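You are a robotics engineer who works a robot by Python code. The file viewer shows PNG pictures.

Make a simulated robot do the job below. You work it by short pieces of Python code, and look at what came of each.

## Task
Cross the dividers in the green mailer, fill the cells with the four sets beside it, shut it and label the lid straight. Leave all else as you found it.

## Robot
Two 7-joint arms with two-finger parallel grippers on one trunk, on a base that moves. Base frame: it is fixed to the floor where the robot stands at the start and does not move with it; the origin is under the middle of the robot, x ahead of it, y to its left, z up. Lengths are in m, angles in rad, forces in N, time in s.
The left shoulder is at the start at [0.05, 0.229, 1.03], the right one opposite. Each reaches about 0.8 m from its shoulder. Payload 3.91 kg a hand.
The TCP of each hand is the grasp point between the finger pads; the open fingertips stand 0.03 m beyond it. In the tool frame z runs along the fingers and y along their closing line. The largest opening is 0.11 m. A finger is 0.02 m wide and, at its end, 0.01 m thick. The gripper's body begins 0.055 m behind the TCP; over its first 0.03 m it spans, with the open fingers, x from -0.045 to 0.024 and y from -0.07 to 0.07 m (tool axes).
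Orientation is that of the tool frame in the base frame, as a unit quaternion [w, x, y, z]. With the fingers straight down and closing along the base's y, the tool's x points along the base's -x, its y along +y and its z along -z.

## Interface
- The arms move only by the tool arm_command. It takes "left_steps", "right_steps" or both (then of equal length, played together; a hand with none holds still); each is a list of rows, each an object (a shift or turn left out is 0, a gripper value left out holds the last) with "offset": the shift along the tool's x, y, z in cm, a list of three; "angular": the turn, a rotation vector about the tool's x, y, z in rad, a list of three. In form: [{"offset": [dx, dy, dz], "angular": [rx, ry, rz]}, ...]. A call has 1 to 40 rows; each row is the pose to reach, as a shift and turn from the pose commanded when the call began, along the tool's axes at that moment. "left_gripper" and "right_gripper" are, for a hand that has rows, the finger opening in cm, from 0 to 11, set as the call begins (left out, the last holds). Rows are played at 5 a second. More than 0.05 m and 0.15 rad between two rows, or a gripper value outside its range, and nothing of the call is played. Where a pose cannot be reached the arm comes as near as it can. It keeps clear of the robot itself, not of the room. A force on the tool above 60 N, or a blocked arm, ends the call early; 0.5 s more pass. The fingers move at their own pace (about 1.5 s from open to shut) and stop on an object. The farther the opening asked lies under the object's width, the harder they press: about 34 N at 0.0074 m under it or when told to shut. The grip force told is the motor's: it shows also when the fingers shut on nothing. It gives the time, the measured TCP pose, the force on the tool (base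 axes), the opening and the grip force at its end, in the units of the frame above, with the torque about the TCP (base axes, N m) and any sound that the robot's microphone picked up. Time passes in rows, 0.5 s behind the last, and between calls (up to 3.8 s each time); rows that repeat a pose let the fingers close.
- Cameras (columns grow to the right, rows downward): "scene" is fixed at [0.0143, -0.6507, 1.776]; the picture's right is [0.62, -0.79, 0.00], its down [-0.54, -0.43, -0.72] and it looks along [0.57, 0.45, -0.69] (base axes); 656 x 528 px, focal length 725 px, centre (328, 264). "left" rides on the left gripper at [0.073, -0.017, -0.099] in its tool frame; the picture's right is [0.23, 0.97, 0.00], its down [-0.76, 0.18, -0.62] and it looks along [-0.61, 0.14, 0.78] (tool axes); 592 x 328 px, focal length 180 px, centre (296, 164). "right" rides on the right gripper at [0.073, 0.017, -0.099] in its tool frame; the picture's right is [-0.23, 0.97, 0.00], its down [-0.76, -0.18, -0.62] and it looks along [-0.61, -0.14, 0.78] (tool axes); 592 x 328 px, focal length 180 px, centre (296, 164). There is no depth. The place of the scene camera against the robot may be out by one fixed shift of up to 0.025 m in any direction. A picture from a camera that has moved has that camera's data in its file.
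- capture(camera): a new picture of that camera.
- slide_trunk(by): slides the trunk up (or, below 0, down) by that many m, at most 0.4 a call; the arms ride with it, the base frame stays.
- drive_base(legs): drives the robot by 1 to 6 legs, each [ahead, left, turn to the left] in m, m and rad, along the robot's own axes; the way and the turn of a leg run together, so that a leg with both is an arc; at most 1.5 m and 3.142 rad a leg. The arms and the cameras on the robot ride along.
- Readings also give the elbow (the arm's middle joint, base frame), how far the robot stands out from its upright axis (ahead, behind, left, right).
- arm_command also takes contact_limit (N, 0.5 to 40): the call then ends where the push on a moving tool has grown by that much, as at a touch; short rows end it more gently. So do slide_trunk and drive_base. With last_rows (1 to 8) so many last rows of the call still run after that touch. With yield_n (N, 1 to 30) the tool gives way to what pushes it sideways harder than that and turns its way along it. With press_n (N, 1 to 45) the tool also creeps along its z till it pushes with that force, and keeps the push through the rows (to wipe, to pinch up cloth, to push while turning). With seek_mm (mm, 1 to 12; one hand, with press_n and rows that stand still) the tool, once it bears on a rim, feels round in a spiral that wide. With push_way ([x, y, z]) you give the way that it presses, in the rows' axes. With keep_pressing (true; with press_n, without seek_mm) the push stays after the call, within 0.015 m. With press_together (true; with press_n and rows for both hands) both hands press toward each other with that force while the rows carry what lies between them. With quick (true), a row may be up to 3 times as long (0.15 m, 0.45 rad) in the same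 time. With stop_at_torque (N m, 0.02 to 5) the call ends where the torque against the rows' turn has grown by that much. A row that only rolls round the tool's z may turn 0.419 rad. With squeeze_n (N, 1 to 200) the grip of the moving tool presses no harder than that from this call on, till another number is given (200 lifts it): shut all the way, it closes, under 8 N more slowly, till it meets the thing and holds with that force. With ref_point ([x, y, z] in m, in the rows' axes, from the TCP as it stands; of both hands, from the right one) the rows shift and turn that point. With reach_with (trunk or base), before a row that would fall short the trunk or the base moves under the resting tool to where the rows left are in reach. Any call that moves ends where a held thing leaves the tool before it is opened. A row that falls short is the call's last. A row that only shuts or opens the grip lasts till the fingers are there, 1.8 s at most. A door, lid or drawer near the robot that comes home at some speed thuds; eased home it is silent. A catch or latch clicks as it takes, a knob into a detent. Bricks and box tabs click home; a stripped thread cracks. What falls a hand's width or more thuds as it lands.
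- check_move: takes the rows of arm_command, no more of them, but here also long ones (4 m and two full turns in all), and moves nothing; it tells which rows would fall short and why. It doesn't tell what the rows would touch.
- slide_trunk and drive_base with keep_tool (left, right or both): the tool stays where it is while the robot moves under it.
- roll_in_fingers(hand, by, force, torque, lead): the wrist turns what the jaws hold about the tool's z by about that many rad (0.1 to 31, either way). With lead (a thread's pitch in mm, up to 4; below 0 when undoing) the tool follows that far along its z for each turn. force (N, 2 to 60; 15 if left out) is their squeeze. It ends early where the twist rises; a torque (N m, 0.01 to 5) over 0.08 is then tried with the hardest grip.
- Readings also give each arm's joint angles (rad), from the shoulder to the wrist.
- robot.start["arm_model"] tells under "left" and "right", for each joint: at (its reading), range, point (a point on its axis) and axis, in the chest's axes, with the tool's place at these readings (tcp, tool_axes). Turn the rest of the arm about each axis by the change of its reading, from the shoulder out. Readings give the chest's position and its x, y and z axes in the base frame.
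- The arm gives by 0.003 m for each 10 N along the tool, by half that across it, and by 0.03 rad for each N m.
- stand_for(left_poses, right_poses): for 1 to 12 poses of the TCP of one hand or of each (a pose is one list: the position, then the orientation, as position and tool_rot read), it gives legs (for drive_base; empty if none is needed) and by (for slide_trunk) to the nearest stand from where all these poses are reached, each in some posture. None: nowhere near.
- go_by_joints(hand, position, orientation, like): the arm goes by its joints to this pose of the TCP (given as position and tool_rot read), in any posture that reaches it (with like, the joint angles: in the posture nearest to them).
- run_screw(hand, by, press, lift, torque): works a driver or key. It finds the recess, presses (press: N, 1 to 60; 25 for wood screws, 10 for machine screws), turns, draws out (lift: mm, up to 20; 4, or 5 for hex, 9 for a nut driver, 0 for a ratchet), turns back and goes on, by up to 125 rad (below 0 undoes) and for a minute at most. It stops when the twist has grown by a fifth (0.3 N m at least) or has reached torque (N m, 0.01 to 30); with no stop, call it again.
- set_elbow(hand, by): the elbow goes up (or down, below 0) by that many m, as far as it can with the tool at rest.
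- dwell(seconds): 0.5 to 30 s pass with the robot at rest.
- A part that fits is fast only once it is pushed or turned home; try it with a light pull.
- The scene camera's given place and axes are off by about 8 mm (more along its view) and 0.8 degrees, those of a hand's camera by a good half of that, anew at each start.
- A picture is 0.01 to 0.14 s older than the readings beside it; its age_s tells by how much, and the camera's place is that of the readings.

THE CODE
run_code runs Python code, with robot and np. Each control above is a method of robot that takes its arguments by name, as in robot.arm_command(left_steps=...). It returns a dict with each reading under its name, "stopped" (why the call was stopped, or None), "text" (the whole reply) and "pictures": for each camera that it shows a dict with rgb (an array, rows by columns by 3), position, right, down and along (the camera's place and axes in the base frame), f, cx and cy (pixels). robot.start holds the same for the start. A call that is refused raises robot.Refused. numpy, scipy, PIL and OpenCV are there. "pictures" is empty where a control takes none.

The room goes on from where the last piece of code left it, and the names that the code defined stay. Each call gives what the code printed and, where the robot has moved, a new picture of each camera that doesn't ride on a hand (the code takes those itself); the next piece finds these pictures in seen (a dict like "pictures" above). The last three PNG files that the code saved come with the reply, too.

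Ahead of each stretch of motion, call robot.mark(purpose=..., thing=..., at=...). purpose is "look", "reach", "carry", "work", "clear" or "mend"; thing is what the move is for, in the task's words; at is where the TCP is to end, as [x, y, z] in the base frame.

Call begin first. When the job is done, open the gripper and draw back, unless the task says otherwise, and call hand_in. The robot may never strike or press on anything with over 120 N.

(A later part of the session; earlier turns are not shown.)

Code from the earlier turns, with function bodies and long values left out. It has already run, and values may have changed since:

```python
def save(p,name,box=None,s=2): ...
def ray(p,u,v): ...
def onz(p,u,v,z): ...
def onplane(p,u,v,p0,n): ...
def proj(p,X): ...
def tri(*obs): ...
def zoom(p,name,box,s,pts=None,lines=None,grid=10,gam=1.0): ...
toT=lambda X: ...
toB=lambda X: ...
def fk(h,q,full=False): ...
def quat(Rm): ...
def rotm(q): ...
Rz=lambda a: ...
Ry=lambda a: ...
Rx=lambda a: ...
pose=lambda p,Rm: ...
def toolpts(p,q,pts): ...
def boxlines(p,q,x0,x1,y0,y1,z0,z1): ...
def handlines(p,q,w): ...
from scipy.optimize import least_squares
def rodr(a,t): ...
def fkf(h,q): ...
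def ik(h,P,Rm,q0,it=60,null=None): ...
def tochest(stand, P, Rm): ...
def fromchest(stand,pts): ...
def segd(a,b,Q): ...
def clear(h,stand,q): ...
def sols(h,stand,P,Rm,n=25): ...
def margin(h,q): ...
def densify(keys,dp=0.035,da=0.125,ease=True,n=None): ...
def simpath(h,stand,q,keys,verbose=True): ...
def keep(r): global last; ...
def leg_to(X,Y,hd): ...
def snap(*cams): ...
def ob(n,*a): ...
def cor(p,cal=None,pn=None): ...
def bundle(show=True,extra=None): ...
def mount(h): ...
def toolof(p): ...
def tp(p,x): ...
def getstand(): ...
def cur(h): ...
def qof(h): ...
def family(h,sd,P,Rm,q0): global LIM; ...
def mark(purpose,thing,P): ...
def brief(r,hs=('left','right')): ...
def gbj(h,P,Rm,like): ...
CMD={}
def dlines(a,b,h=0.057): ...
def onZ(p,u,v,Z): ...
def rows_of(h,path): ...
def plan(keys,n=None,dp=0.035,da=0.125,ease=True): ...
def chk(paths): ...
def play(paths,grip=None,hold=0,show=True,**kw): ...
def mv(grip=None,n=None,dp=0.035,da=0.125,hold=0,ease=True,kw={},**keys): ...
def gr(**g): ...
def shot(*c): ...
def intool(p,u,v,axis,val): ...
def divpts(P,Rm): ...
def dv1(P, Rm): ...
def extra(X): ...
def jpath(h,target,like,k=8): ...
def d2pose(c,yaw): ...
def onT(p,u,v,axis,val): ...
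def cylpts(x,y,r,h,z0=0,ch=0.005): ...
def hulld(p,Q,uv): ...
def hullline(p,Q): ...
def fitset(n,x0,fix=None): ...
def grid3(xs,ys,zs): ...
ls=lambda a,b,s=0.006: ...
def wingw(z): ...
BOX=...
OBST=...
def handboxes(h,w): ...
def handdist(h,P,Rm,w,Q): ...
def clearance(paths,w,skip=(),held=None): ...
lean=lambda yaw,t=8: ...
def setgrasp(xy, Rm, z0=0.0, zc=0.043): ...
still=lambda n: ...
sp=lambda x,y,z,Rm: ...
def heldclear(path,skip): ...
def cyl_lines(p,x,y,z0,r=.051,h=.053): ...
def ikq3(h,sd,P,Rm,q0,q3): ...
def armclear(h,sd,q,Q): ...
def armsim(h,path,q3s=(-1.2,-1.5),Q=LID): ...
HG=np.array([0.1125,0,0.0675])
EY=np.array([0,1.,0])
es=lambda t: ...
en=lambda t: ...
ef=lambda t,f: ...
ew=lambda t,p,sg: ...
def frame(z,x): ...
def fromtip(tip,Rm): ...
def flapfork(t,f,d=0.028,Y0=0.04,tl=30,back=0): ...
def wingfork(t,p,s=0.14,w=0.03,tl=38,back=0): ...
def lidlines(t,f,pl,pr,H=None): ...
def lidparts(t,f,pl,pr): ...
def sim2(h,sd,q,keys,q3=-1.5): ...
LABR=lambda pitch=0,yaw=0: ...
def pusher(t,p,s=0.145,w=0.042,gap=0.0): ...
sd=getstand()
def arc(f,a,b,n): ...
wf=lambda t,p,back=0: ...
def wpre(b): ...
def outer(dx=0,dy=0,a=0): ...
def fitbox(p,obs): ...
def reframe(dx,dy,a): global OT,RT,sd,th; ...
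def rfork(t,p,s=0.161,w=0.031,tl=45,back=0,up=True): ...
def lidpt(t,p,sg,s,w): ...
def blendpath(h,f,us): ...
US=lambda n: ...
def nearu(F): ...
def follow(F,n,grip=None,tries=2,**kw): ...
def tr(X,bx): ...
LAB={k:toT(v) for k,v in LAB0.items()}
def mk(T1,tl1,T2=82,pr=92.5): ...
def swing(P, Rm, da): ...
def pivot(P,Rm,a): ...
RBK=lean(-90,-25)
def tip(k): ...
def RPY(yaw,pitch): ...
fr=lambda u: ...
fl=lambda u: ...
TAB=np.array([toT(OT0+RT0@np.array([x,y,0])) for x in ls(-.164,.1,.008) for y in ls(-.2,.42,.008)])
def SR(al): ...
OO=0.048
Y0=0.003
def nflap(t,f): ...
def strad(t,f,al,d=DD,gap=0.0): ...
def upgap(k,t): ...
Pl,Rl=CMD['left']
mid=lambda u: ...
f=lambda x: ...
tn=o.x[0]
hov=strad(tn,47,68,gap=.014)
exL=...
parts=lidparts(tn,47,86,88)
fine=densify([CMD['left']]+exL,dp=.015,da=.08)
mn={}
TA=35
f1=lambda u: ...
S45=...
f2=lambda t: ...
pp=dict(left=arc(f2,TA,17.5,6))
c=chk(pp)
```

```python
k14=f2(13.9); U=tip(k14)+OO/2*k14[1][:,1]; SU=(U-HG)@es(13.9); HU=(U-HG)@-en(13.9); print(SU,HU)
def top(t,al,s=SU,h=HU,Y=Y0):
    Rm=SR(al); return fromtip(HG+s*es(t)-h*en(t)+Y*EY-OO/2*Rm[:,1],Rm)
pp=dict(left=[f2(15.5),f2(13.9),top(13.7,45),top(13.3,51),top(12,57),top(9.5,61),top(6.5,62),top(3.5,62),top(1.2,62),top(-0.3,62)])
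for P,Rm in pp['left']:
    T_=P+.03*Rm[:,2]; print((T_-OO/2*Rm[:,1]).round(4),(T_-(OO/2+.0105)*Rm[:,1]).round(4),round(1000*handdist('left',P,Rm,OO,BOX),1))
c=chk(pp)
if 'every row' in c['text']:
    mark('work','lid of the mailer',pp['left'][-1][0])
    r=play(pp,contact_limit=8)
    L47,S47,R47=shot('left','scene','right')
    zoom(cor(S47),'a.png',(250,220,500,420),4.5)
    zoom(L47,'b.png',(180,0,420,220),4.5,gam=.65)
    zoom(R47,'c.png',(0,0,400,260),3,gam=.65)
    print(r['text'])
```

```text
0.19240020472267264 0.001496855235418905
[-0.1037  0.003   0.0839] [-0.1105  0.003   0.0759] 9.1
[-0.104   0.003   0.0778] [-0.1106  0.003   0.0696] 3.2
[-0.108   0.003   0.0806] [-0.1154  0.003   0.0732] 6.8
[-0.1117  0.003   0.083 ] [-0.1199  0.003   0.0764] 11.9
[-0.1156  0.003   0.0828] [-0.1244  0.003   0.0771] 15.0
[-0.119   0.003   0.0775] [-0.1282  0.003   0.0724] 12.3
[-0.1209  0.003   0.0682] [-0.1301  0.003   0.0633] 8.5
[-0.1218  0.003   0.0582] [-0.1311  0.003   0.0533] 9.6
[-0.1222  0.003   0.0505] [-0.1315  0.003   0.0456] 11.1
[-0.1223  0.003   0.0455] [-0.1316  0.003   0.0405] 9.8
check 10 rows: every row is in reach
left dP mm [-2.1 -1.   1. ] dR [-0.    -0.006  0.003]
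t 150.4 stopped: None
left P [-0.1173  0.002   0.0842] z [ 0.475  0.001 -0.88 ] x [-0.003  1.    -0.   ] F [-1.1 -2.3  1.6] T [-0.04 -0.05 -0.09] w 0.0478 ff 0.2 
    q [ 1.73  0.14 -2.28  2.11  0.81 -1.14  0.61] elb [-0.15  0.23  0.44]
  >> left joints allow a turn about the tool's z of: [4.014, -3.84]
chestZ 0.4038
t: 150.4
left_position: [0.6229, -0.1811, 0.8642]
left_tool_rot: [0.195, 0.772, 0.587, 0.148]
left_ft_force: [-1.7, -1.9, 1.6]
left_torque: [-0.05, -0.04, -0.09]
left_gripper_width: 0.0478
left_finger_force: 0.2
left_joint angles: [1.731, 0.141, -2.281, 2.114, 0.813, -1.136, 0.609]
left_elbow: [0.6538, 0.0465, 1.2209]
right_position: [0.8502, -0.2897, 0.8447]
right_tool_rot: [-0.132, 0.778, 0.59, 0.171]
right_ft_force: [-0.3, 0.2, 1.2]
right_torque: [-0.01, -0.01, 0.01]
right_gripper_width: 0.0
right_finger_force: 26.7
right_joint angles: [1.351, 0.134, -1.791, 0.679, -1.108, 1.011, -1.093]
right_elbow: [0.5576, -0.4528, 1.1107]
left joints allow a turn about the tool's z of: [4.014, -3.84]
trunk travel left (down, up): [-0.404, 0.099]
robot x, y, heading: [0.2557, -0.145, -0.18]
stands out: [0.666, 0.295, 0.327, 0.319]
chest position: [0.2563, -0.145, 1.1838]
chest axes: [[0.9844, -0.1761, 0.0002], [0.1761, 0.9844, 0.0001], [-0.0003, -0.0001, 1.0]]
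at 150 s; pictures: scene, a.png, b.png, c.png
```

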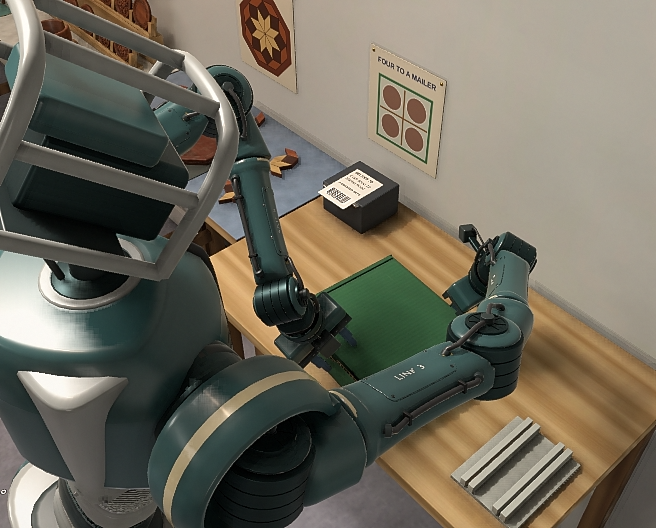

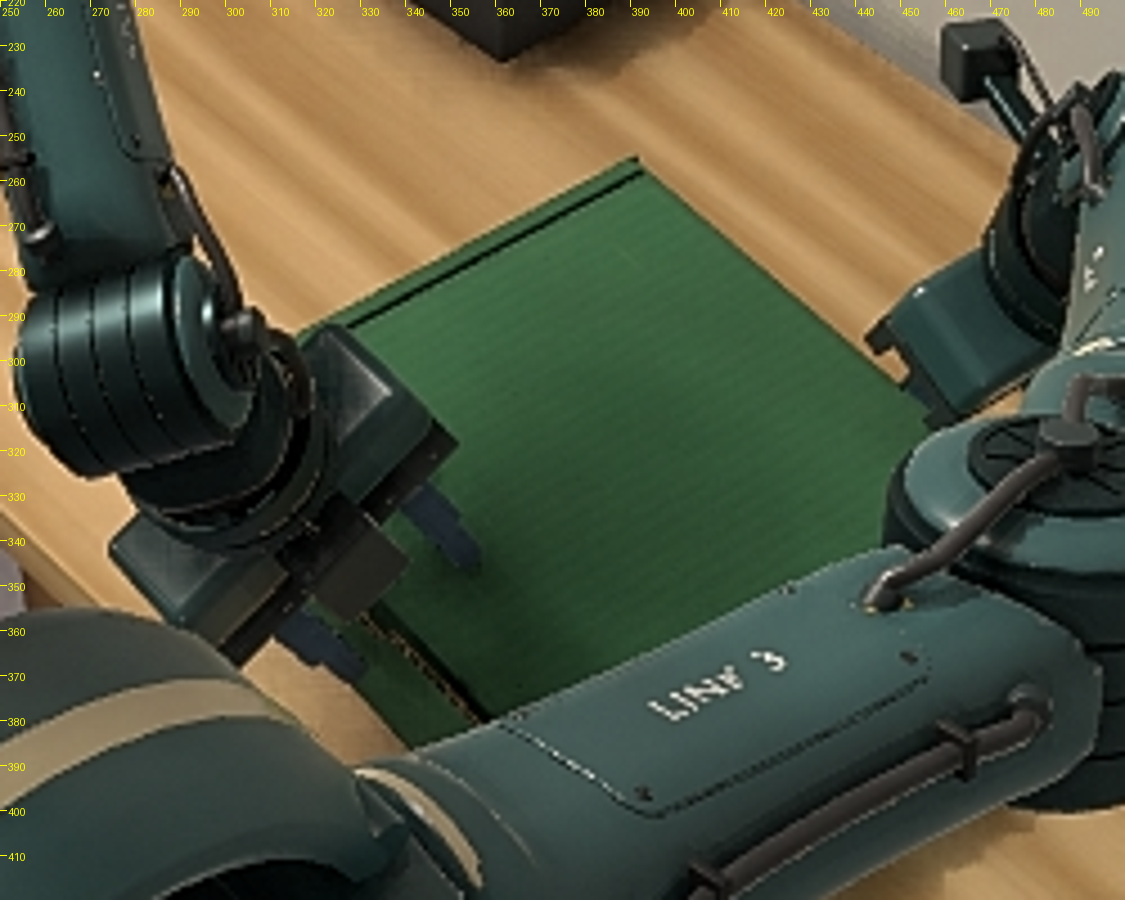

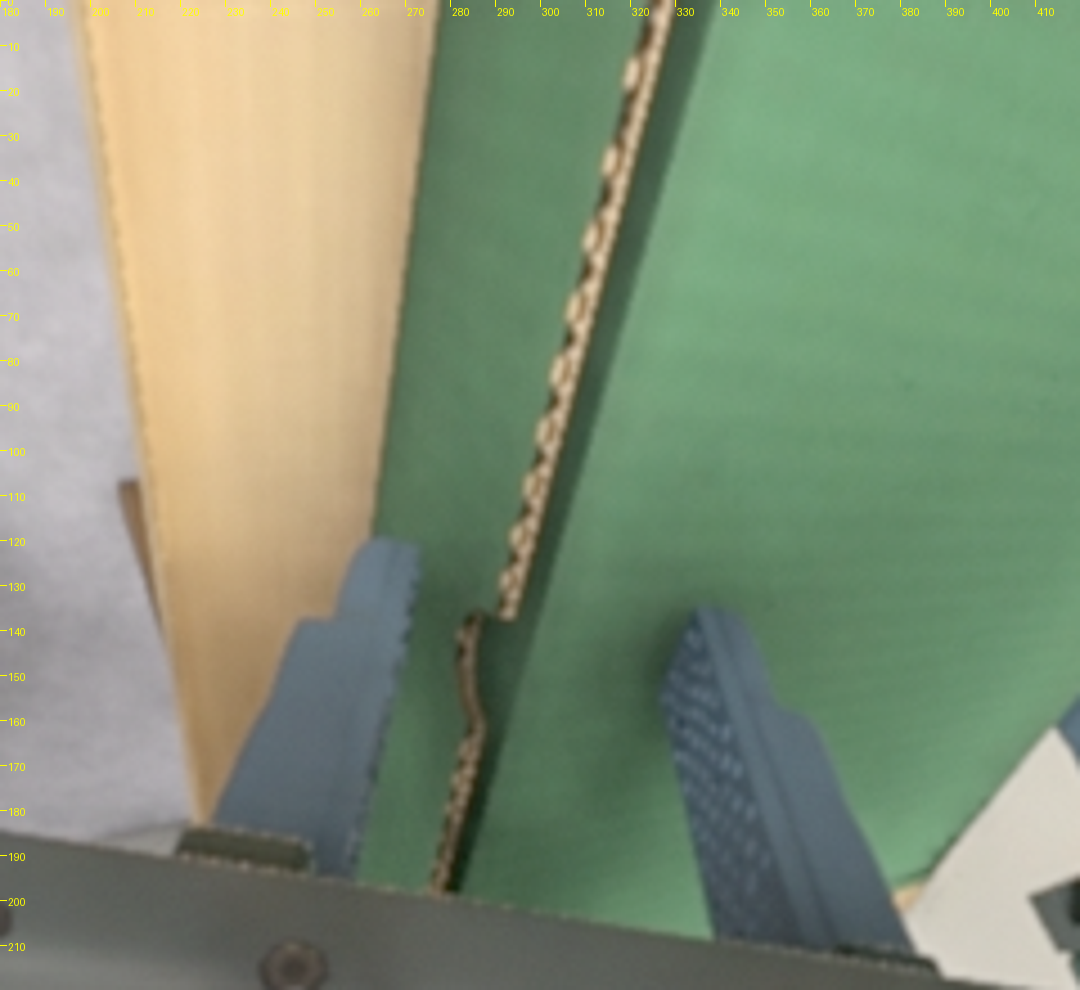

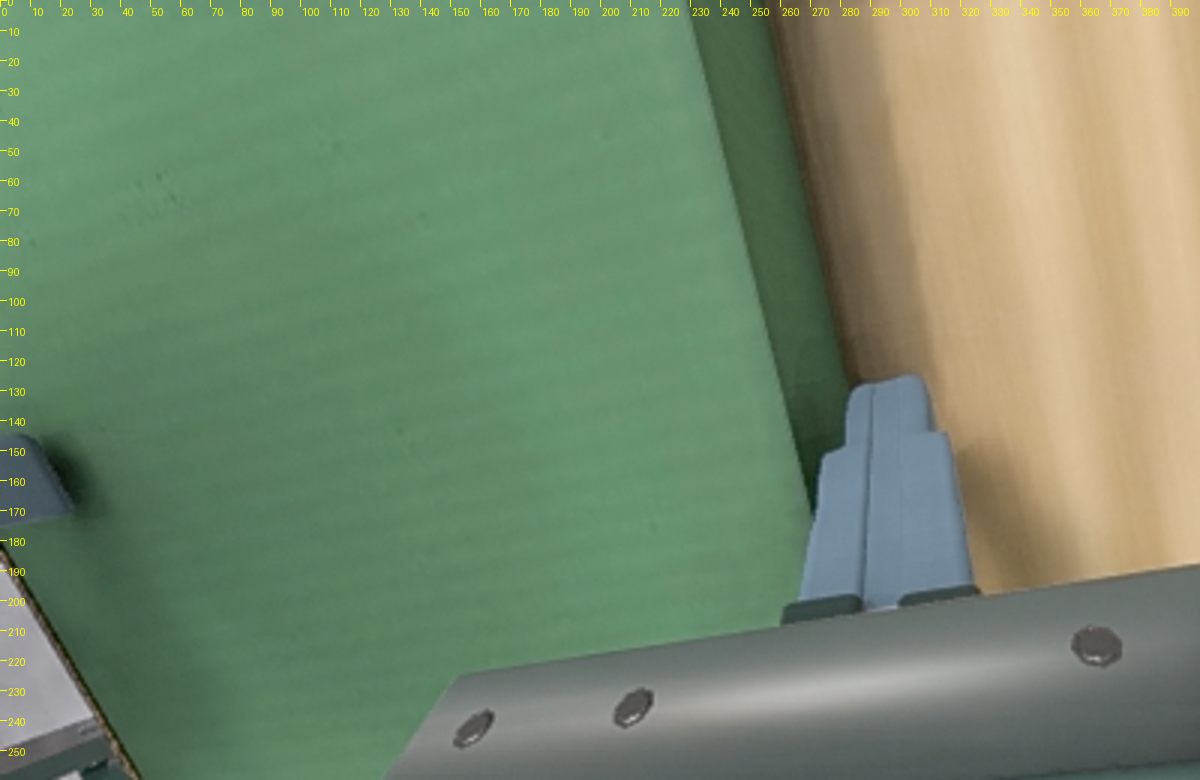

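```python
pp=dict(left=[top(-0.3-0.4*i,62) for i in range(1,6)])
mark('work','lid of the mailer',pp['left'][-1][0])
r=play(pp,contact_limit=5)
P,Rm=cur('left'); print('upper tip',P+.03*Rm[:,2]+OO/2*Rm[:,1])
L48,S48=shot('left','scene')
zoom(cor(L48),'b.png',(180,0,420,220),4.5,gam=.65)
zoom(cor(S48),'a.png',(250,220,500,420),4.5,lines=outer()[:1])
```

```text
left resync
left dP mm [-0.5 -0.1  3.8] dR [ 0.002 -0.006  0.006]
t 152.2 stopped: stopped in row 5 (left hand): the force on the tool changed by as much as was asked; the commanded pose now lies on the row's line, as far along as the tool got
left P [-0.1156  0.0029  0.0803] z [ 0.474  0.004 -0.88 ] x [-0.006  1.     0.002] F [-0.8 -0.1  0.6] T [ 0.03 -0.07  0.  ] w 0.0478 ff 0.3 
    q [ 1.73  0.13 -2.29  2.11  0.81 -1.13  0.62] elb [-0.15  0.23  0.44]
  >> left joints allow a turn about the tool's z of: [4.014, -3.84]
  >> stopped in row 5 (left hand): the force on the tool changed by as much as was asked; the commanded pose now lies on the row's line, as far along as the tool got
chestZ 0.4041
upper tip [-0.0802  0.0031  0.0653]
at 152 s; pictures: scene, b.png, a.png
```

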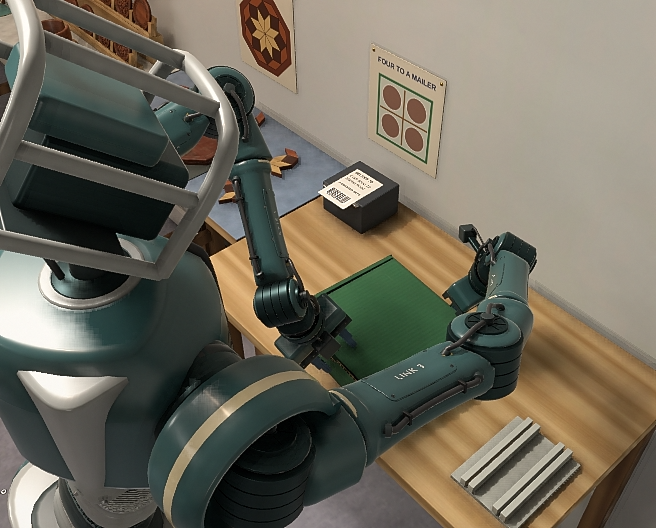

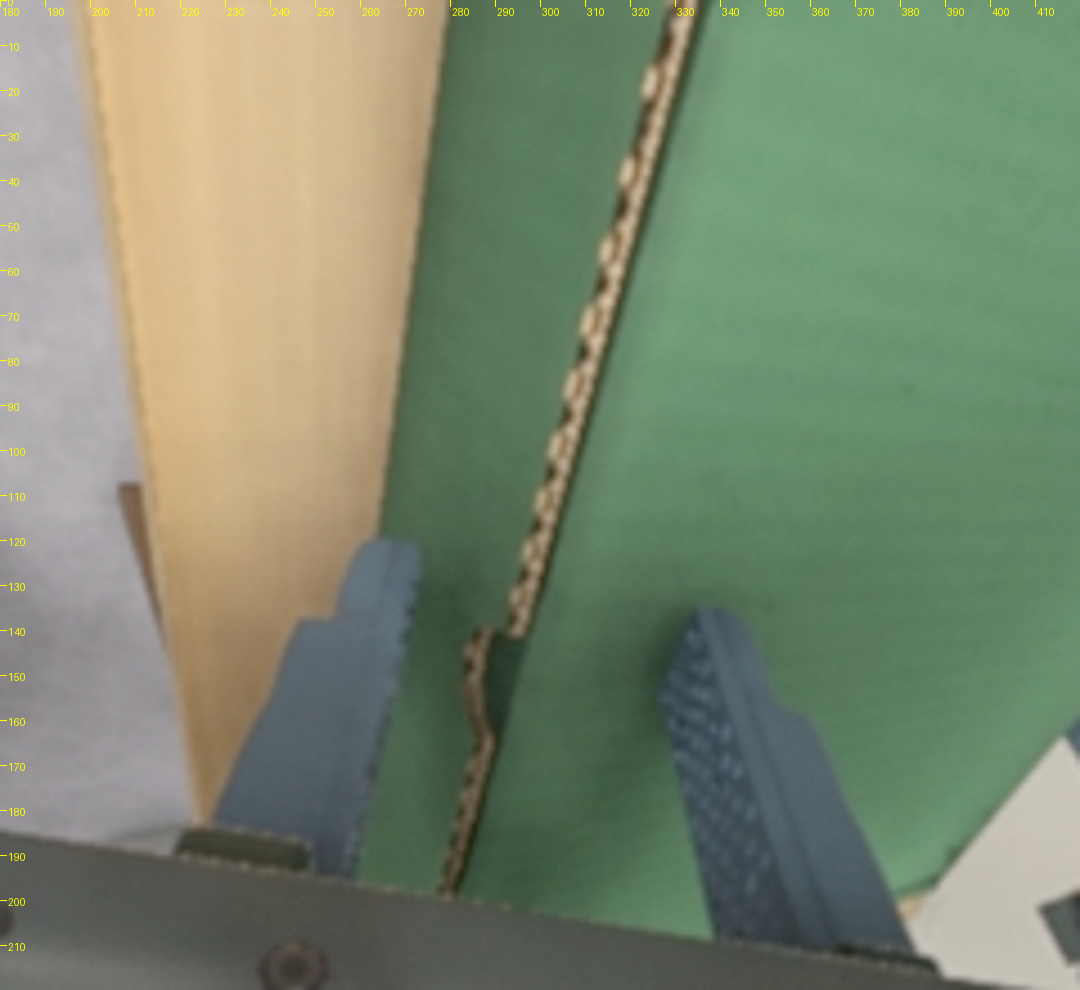

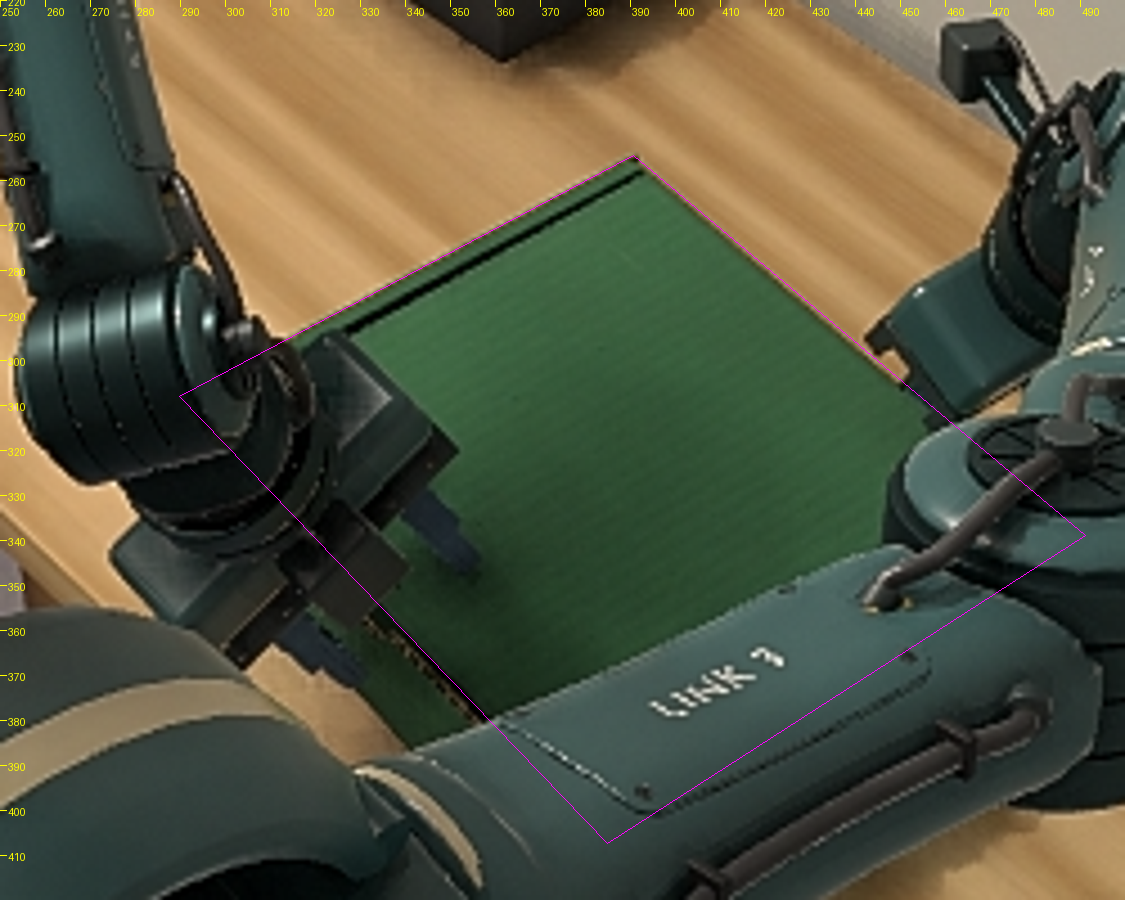

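```python
zoom(S45,'a.png',(310,155,405,240),12,grid=5)
print(LAB)
ed=LAB['FL']-LAB['FR']; print('yaw from front edge',np.degrees(np.arctan2(-ed[0],ed[1])), 'side',np.degrees(np.arctan2(*(LAB['BR']-LAB['FR'])[1::-1])))
```

```text
{'FR': array([0.1184, 0.2812, 0.0731]), 'FL': array([0.1116, 0.3583, 0.0737]), 'BR': array([0.2401, 0.2969, 0.0722]), 'BL': array([0.2203, 0.366 , 0.0797]), 'dFR': array([0.1542, 0.2653, 0.0724]), 'dFL': array([0.1406, 0.3802, 0.0729]), 'dBL': array([0.2479, 0.3918, 0.0738]), 'dBR': array([0.2519, 0.2708, 0.0768])}
yaw from front edge 5.034496145169934 side 7.381659404497519
at 152 s; pictures: a.png
```

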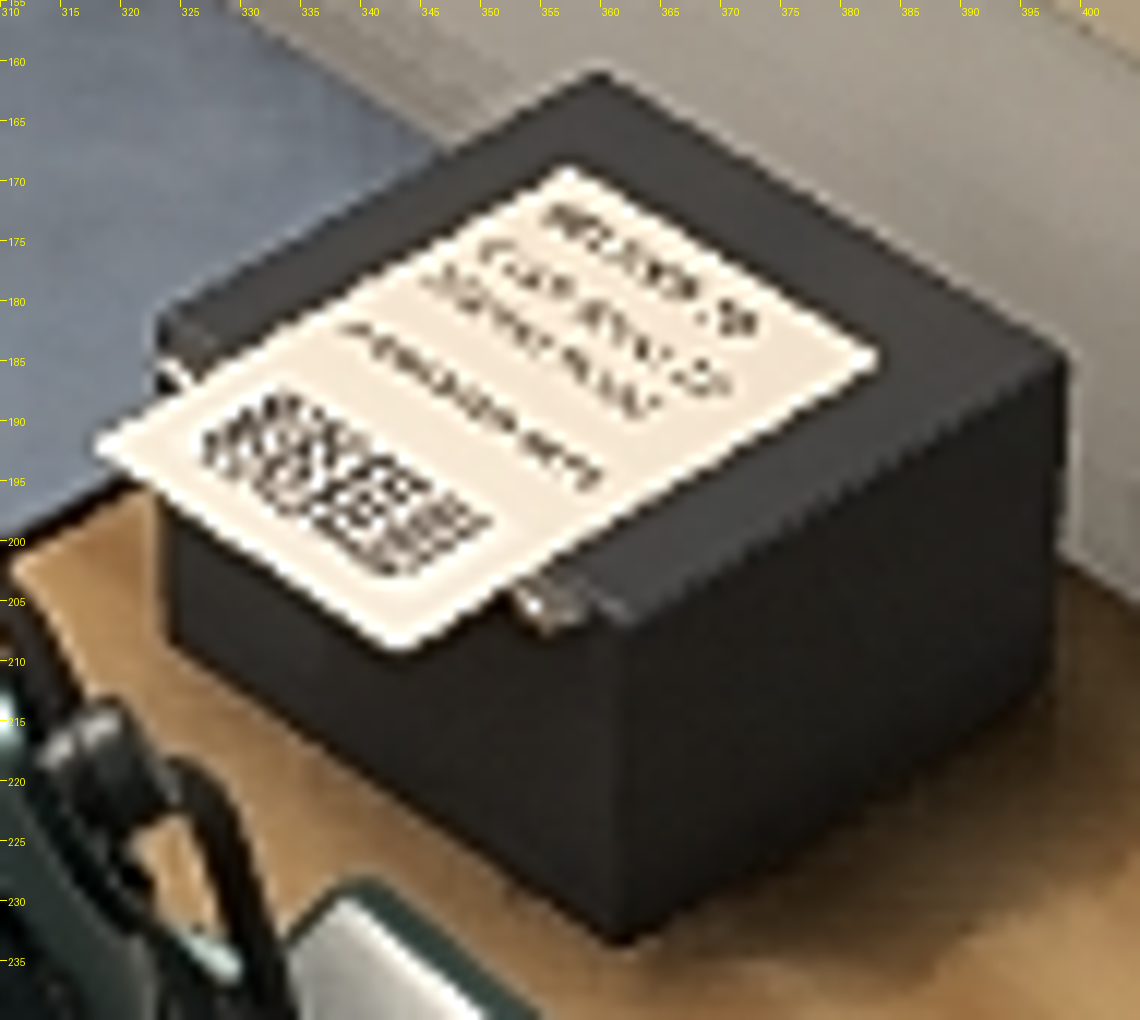

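```python
uvL=dict(FL=(317.2,192),FR=(343,209.8),BR=(383.8,184.7),BL=(357.3,168.5))
def labc(x,Z):
    cx,cy,a,L,W=x; A=Rz(a)
    return {k:np.array([cx,cy,Z])+A@np.array([sx*L,sy*W/2,0]) for k,(sx,sy) in dict(FL=(0,1),FR=(0,-1),BR=(1,-1),BL=(1,1)).items()}
for Z in (.070,.073,.076):
    o=least_squares(lambda x:np.concatenate([proj(cor(S45),toB(v))-uvL[k] for k,v in labc(x,Z).items()]),[.115,.32,6,.118,.078]); print(Z,o.x.round(4),o.fun.round(1))
print('disp bottom',onZ(S45,361.5,234,0),onZ(S45,324,209,0),onZ(S45,397.5,212,0), 'top',onZ(S45,362,207,.072))
LY=6.0; LF=np.array([0.115,0.3197,0.0735]); LX=Rz(LY)@np.array([1.,0,0])
RLab=Rz(LY)@SR(0)
preL=fromtip(LF-0.022*LX,RLab)
tl_=tip(CMD['left'])
ks=[fromtip(tl_+[-.008,0.002,.035],SR(60)),fromtip([-.075,.10,.135],Rz(2)@SR(42)),fromtip([-.01,.245,.115],Rz(4)@SR(17)),fromtip(LF-0.065*LX+[0,-.005,.006],Rz(LY)@SR(3)),preL]
RW=RPY(0,90)
hovR=fromtip([0.075,-0.01,0.15],RW)
kr=[fromtip([.138,-.032,.075],RBK),fromtip([.125,-.035,.125],RPY(65,75)),hovR]
pp=plan(dict(left=ks,right=kr)); c=chk(pp)
SHUT=np.array([[x,y,.069] for x in ls(-.114,.114,.006) for y in ls(-.1295,.1295,.006)])
OBST['lid']=SHUT
clearance(pp,dict(left=.048,right=0))
print(min(handdist('left',P,Rm,.03,TAB) for P,Rm in pp['left']))
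qq=sim2('left',sd,qof('left'),[(str(i),k) for i,k in enumerate(ks)],-1.8)
sim2('right',sd,qof('right'),[(str(i),k) for i,k in enumerate(kr+[fromtip([.045,0,.07],RW),fromtip([-.055,0,.07],RW)])],-1.5)
```

```text
0.07 [0.1167 0.3249 6.7126 0.1172 0.078 ] [-0.3  0.1  0.2 -0.3  0.   0.   0.1  0.2]
0.073 [0.1144 0.3218 6.7126 0.1168 0.0777] [-0.3  0.1  0.2 -0.3  0.   0.   0.1  0.2]
0.076 [0.1122 0.3188 6.7126 0.1165 0.0774] [-0.3  0.1  0.2 -0.3  0.   0.   0.1  0.2]
disp bottom [0.1551 0.2676 0.    ] [0.1413 0.3805 0.    ] [0.2609 0.2775 0.    ] top [0.1544 0.2676 0.072 ]
check 16 rows: every row is in reach
left clear mm(row): {'lid': (13.4, 1), 'box': (15.1, 1), 'cross': (24.4, 1), 'disp': (31.8, 16)}
right clear mm(row): {'lid': (6.4, 1), 'box': (8.7, 1), 'cross': (27.8, 1)}
0.017499999999999995
0        err 0.000 [ 1.69  0.25 -2.15  2.21  0.8  -1.29  0.53] elb [-0.15  0.26  0.43] wr [-0.22  0.01  0.28]
1        err 0.000 [ 1.51  0.7  -2.05  2.41  0.31 -1.48  0.33] elb [-0.22  0.38  0.38] wr [-0.24  0.09  0.28]
2        err 0.000 [ 1.02  1.16 -1.81  2.14 -0.55 -1.07  0.38] elb [-0.36  0.45  0.32] wr [-0.22  0.23  0.18]
3        err 0.000 [ 0.82  1.03 -1.67  1.68 -0.98 -1.    0.76] elb [-0.35  0.43  0.28] wr [-0.17  0.28  0.09]
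4        err 0.000 [ 0.83  0.92 -1.62  1.47 -1.06 -0.94  0.86] elb [-0.32  0.42  0.26] wr [-0.13  0.29  0.07]
0        err 0.000 [ 1.39  0.17 -1.7   0.73 -1.19  1.08 -1.04] elb [-0.1  -0.29  0.35] wr [ 0.14 -0.12  0.27]
1        err 0.000 [ 1.5   0.22 -1.69  1.03 -1.49  1.17 -0.25] elb [-0.1  -0.31  0.38] wr [ 0.1  -0.09  0.34]
2        err 0.000 [ 1.54  0.05 -1.63  0.97 -1.56  1.5   1.02] elb [-0.1  -0.25  0.39] wr [ 0.08 -0.01  0.37]
3        err 0.000 [ 1.4   0.05 -1.68  1.05 -1.67  1.38  1.11] elb [-0.1  -0.25  0.35] wr [0.05 0.   0.29]
4        err 0.000 [ 1.38  0.17 -1.7   1.52 -1.75  1.41  1.47] elb [-0.1  -0.29  0.34] wr [-0.05  0.    0.29]
at 152 s; pictures: scene
```

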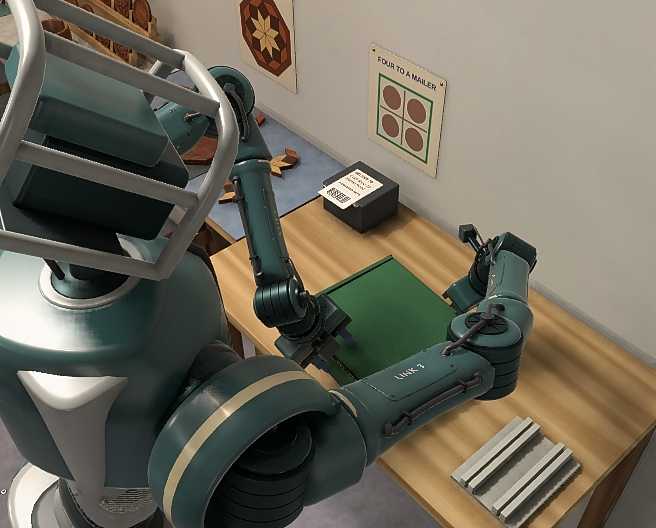

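```python
LY=6.7; LF=np.array([0.1144,0.3215,0.0735]); LX=Rz(LY)@np.array([1.,0,0]); RLab=Rz(LY)@SR(0)
preL=fromtip(LF-0.018*LX,RLab)
ks=[fromtip(tl_+[-.008,0.002,.035],SR(60)),fromtip([-.075,.10,.135],Rz(2)@SR(42)),fromtip([-.01,.245,.115],Rz(4)@SR(17)),fromtip(LF-0.062*LX+[0,-.005,.006],Rz(LY)@SR(3)),preL]
pp=plan(dict(left=ks,right=kr),n=18); c=chk(pp)
if 'every row' in c['text']:
    mark('reach','label',preL[0])
    r=play(pp)
    L49,S49,R49=shot('left','scene','right')
    lab=lambda x,Z:[[toB(labc(x,Z)[k]) for k in ('FL','FR','BR','BL','FL')]]
    xl=[.1144,.3218,6.7,.1168,.0777]
    zoom(cor(S49),'a.png',(230,140,520,440),3.5,lines=outer()[:1])
    zoom(cor(L49),'b.png',(150,0,450,220),4,gam=.8,lines=lab(xl,.073))
    zoom(cor(R49),'c.png',(0,0,592,328),2,lines=outer()[:1])
```

```text
check 18 rows: every row is in reach
left dP mm [ 1.3 -2.8 -1.1] dR [-0.004  0.004 -0.009]
right dP mm [-0.8  0.1 -1.3] dR [-0.003  0.004  0.001]
t 156.2 stopped: None
left P [0.068  0.3131 0.0724] z [ 0.994  0.108 -0.005] x [-0.108  0.994 -0.003] F [1.  0.4 0.2] T [ 0.02 -0.02 -0.01] w 0.0478 ff 0.0 
    q [ 1.1   0.85 -2.03  1.44 -0.91 -1.09  0.98] elb [-0.28  0.41  0.3 ]
right P [ 0.0742 -0.0099  0.1787] z [-0.004 -0.003 -1.   ] x [ 1.     0.001 -0.004] F [-0.4 -0.1  0.5] T [ 0.03 -0.01  0.01] w 0.0 ff 26.2 
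    q [ 1.76 -0.01 -2.09  0.98 -1.1   1.26  0.96] elb [-0.11 -0.23  0.45]
  >> left joints allow a turn about the tool's z of: [4.189, -2.094]
  >> right joints allow a turn about the tool's z of: [2.094, -4.014]
chestZ 0.4049
at 156 s; pictures: scene, a.png, b.png, c.png
```

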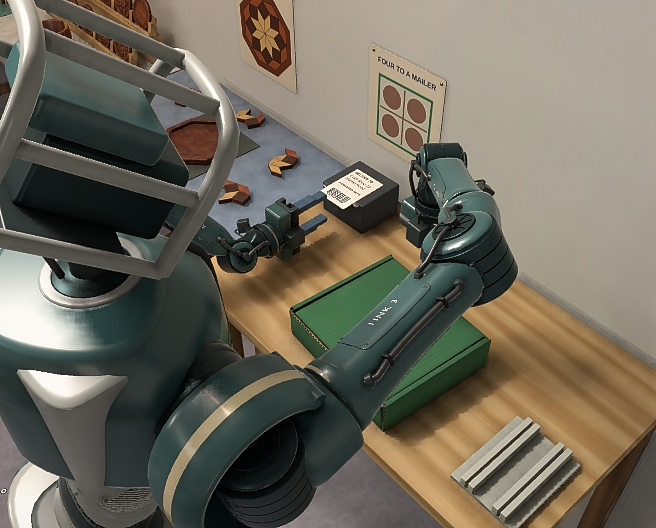

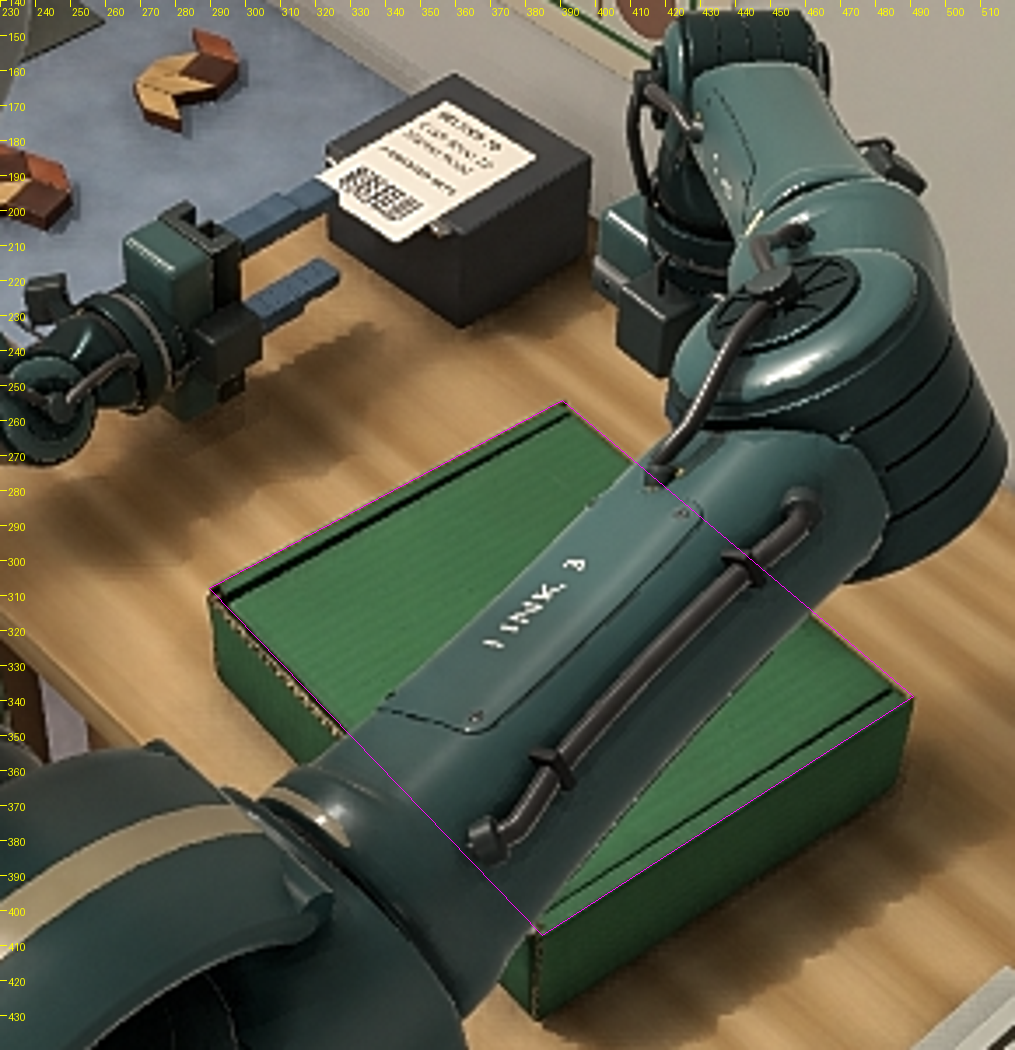

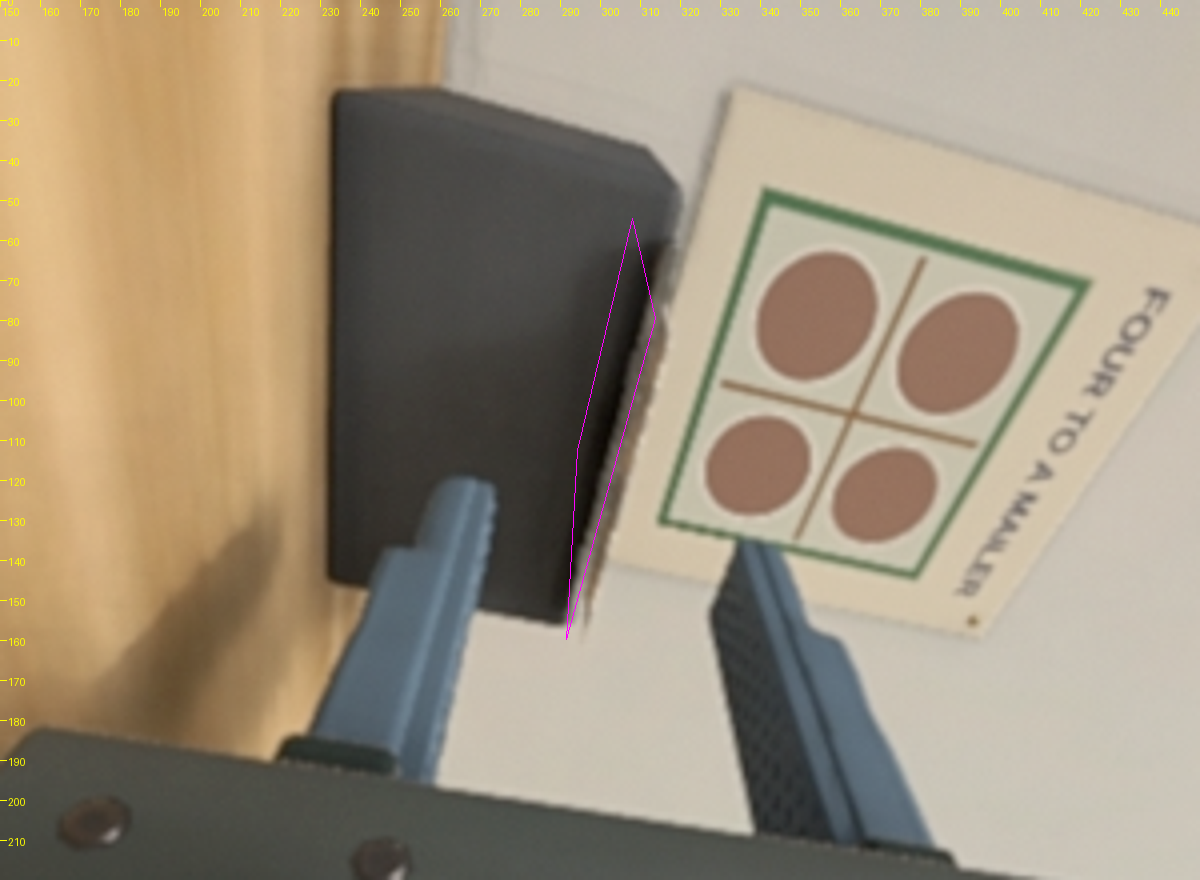

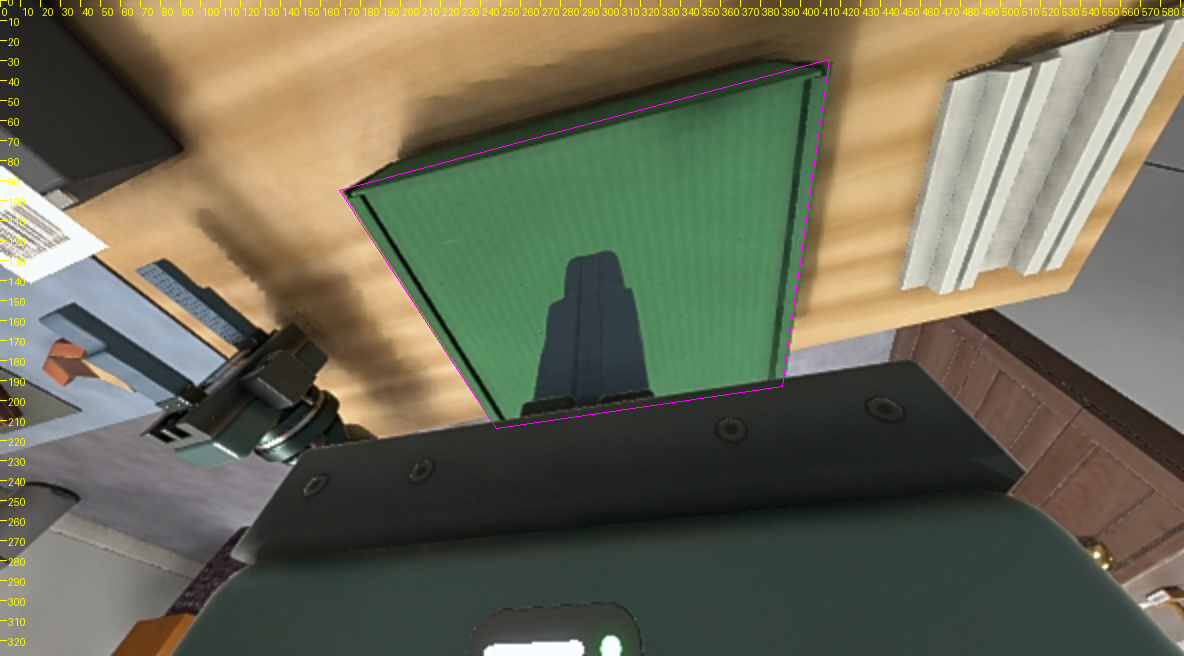

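```python
zoom(L49,'a.png',(275,35,335,170),8,gam=1.0,grid=5)
zoom(R49,'b.png',(0,70,110,180),8,grid=5)
for n,o in dict(FR=[(cor(S45),343,209.8),(cor(R49),53.7,123.2)],FL=[(cor(S45),317.2,192),(cor(R49),15,141)]).items():
    X,e=tri(*o); print(n,toT(X),e)
```

```text
FR [0.118  0.2826 0.0733] [0.0002 0.0002]
FL [0.1101 0.3596 0.0729] [0.0006 0.0006]
at 156 s; pictures: a.png, b.png
```

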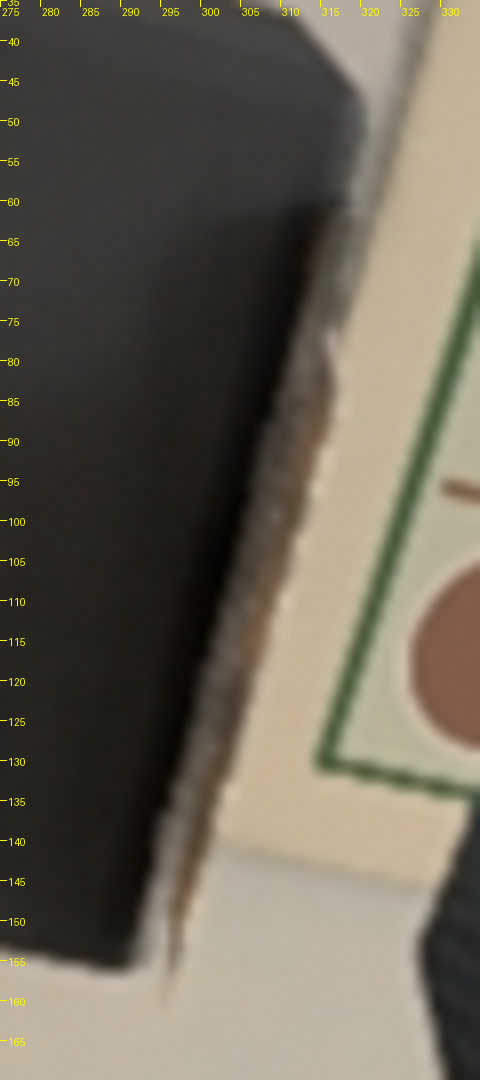

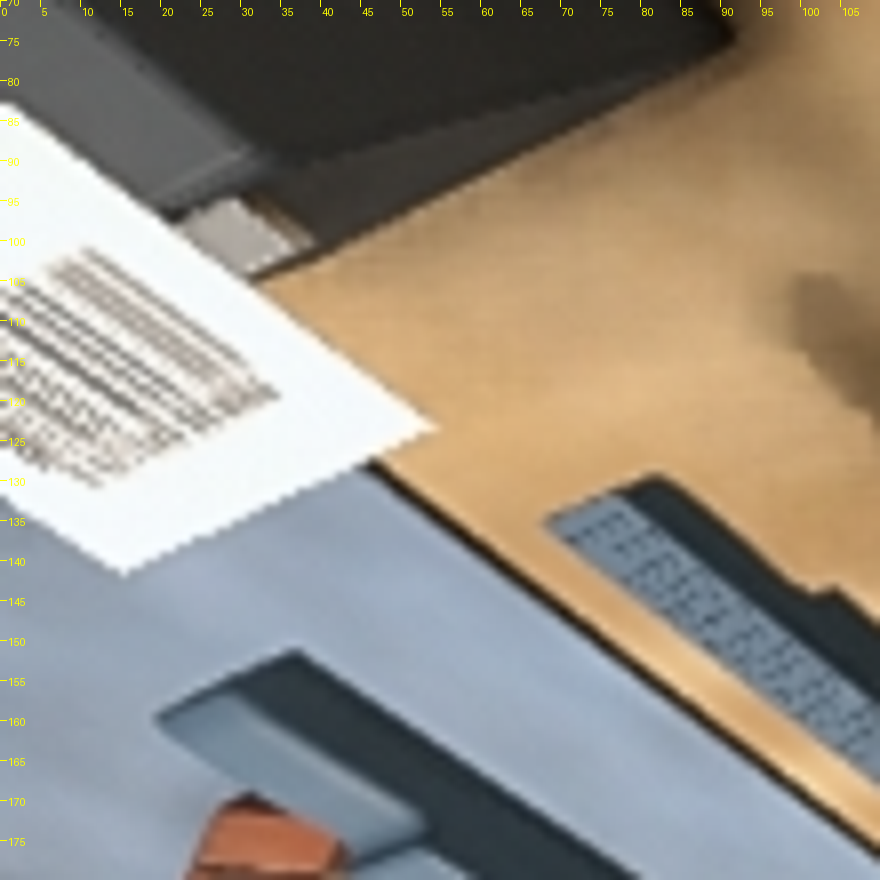

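```python
pb=onZ(R49,39,100.5,.0715); print('peel bar',(pb-LF)@LX, pb)
for Z in (.073,.075,.077): print(Z,proj(cor(L49),toB([.118,.2826,Z])),proj(cor(L49),toB([.110,.3596,Z])))
LF=np.array([0.1141,0.3215,0.0752])
gL=fromtip(LF+0.019*LX,RLab)
mark('reach','label',gL[0])
r=mv(left=[fromtip(LF+0.002*LX,RLab),gL],n=4,grip=dict(left=2.0),kw=dict(contact_limit=4))
L50,S50,R50=shot('left','scene','right')
zoom(L50,'a.png',(230,20,380,210),5,gam=.8)
zoom(R50,'b.png',(0,70,110,180),8,grid=5)
zoom(S50,'c.png',(290,155,405,250),9,grid=5)
```

```text
peel bar 0.02292544001277923 [0.1432 0.2727 0.0715]
0.073 [291.5298 160.926 ] [313.458   80.6356]
0.075 [293.4706 161.2973] [316.0339  81.293 ]
0.077 [295.4058 161.6675] [318.5998  81.9478]
left dP mm [ 1.2 -1.9 -1.8] dR [-0.004  0.004 -0.009]
t 158.1 stopped: None
left P [0.1043 0.3183 0.0734] z [ 0.994  0.108 -0.005] x [-0.108  0.994 -0.003] F [ 0.1 -0.5  0.5] T [ 0.02 -0.    0.03] w 0.0198 ff 0.1 
    q [ 1.13  0.77 -2.03  1.3  -0.89 -1.01  1.03] elb [-0.27  0.39  0.3 ]
  >> left joints allow a turn about the tool's z of: [4.189, -2.094]
chestZ 0.4024
at 158 s; pictures: scene, a.png, b.png, c.png
```

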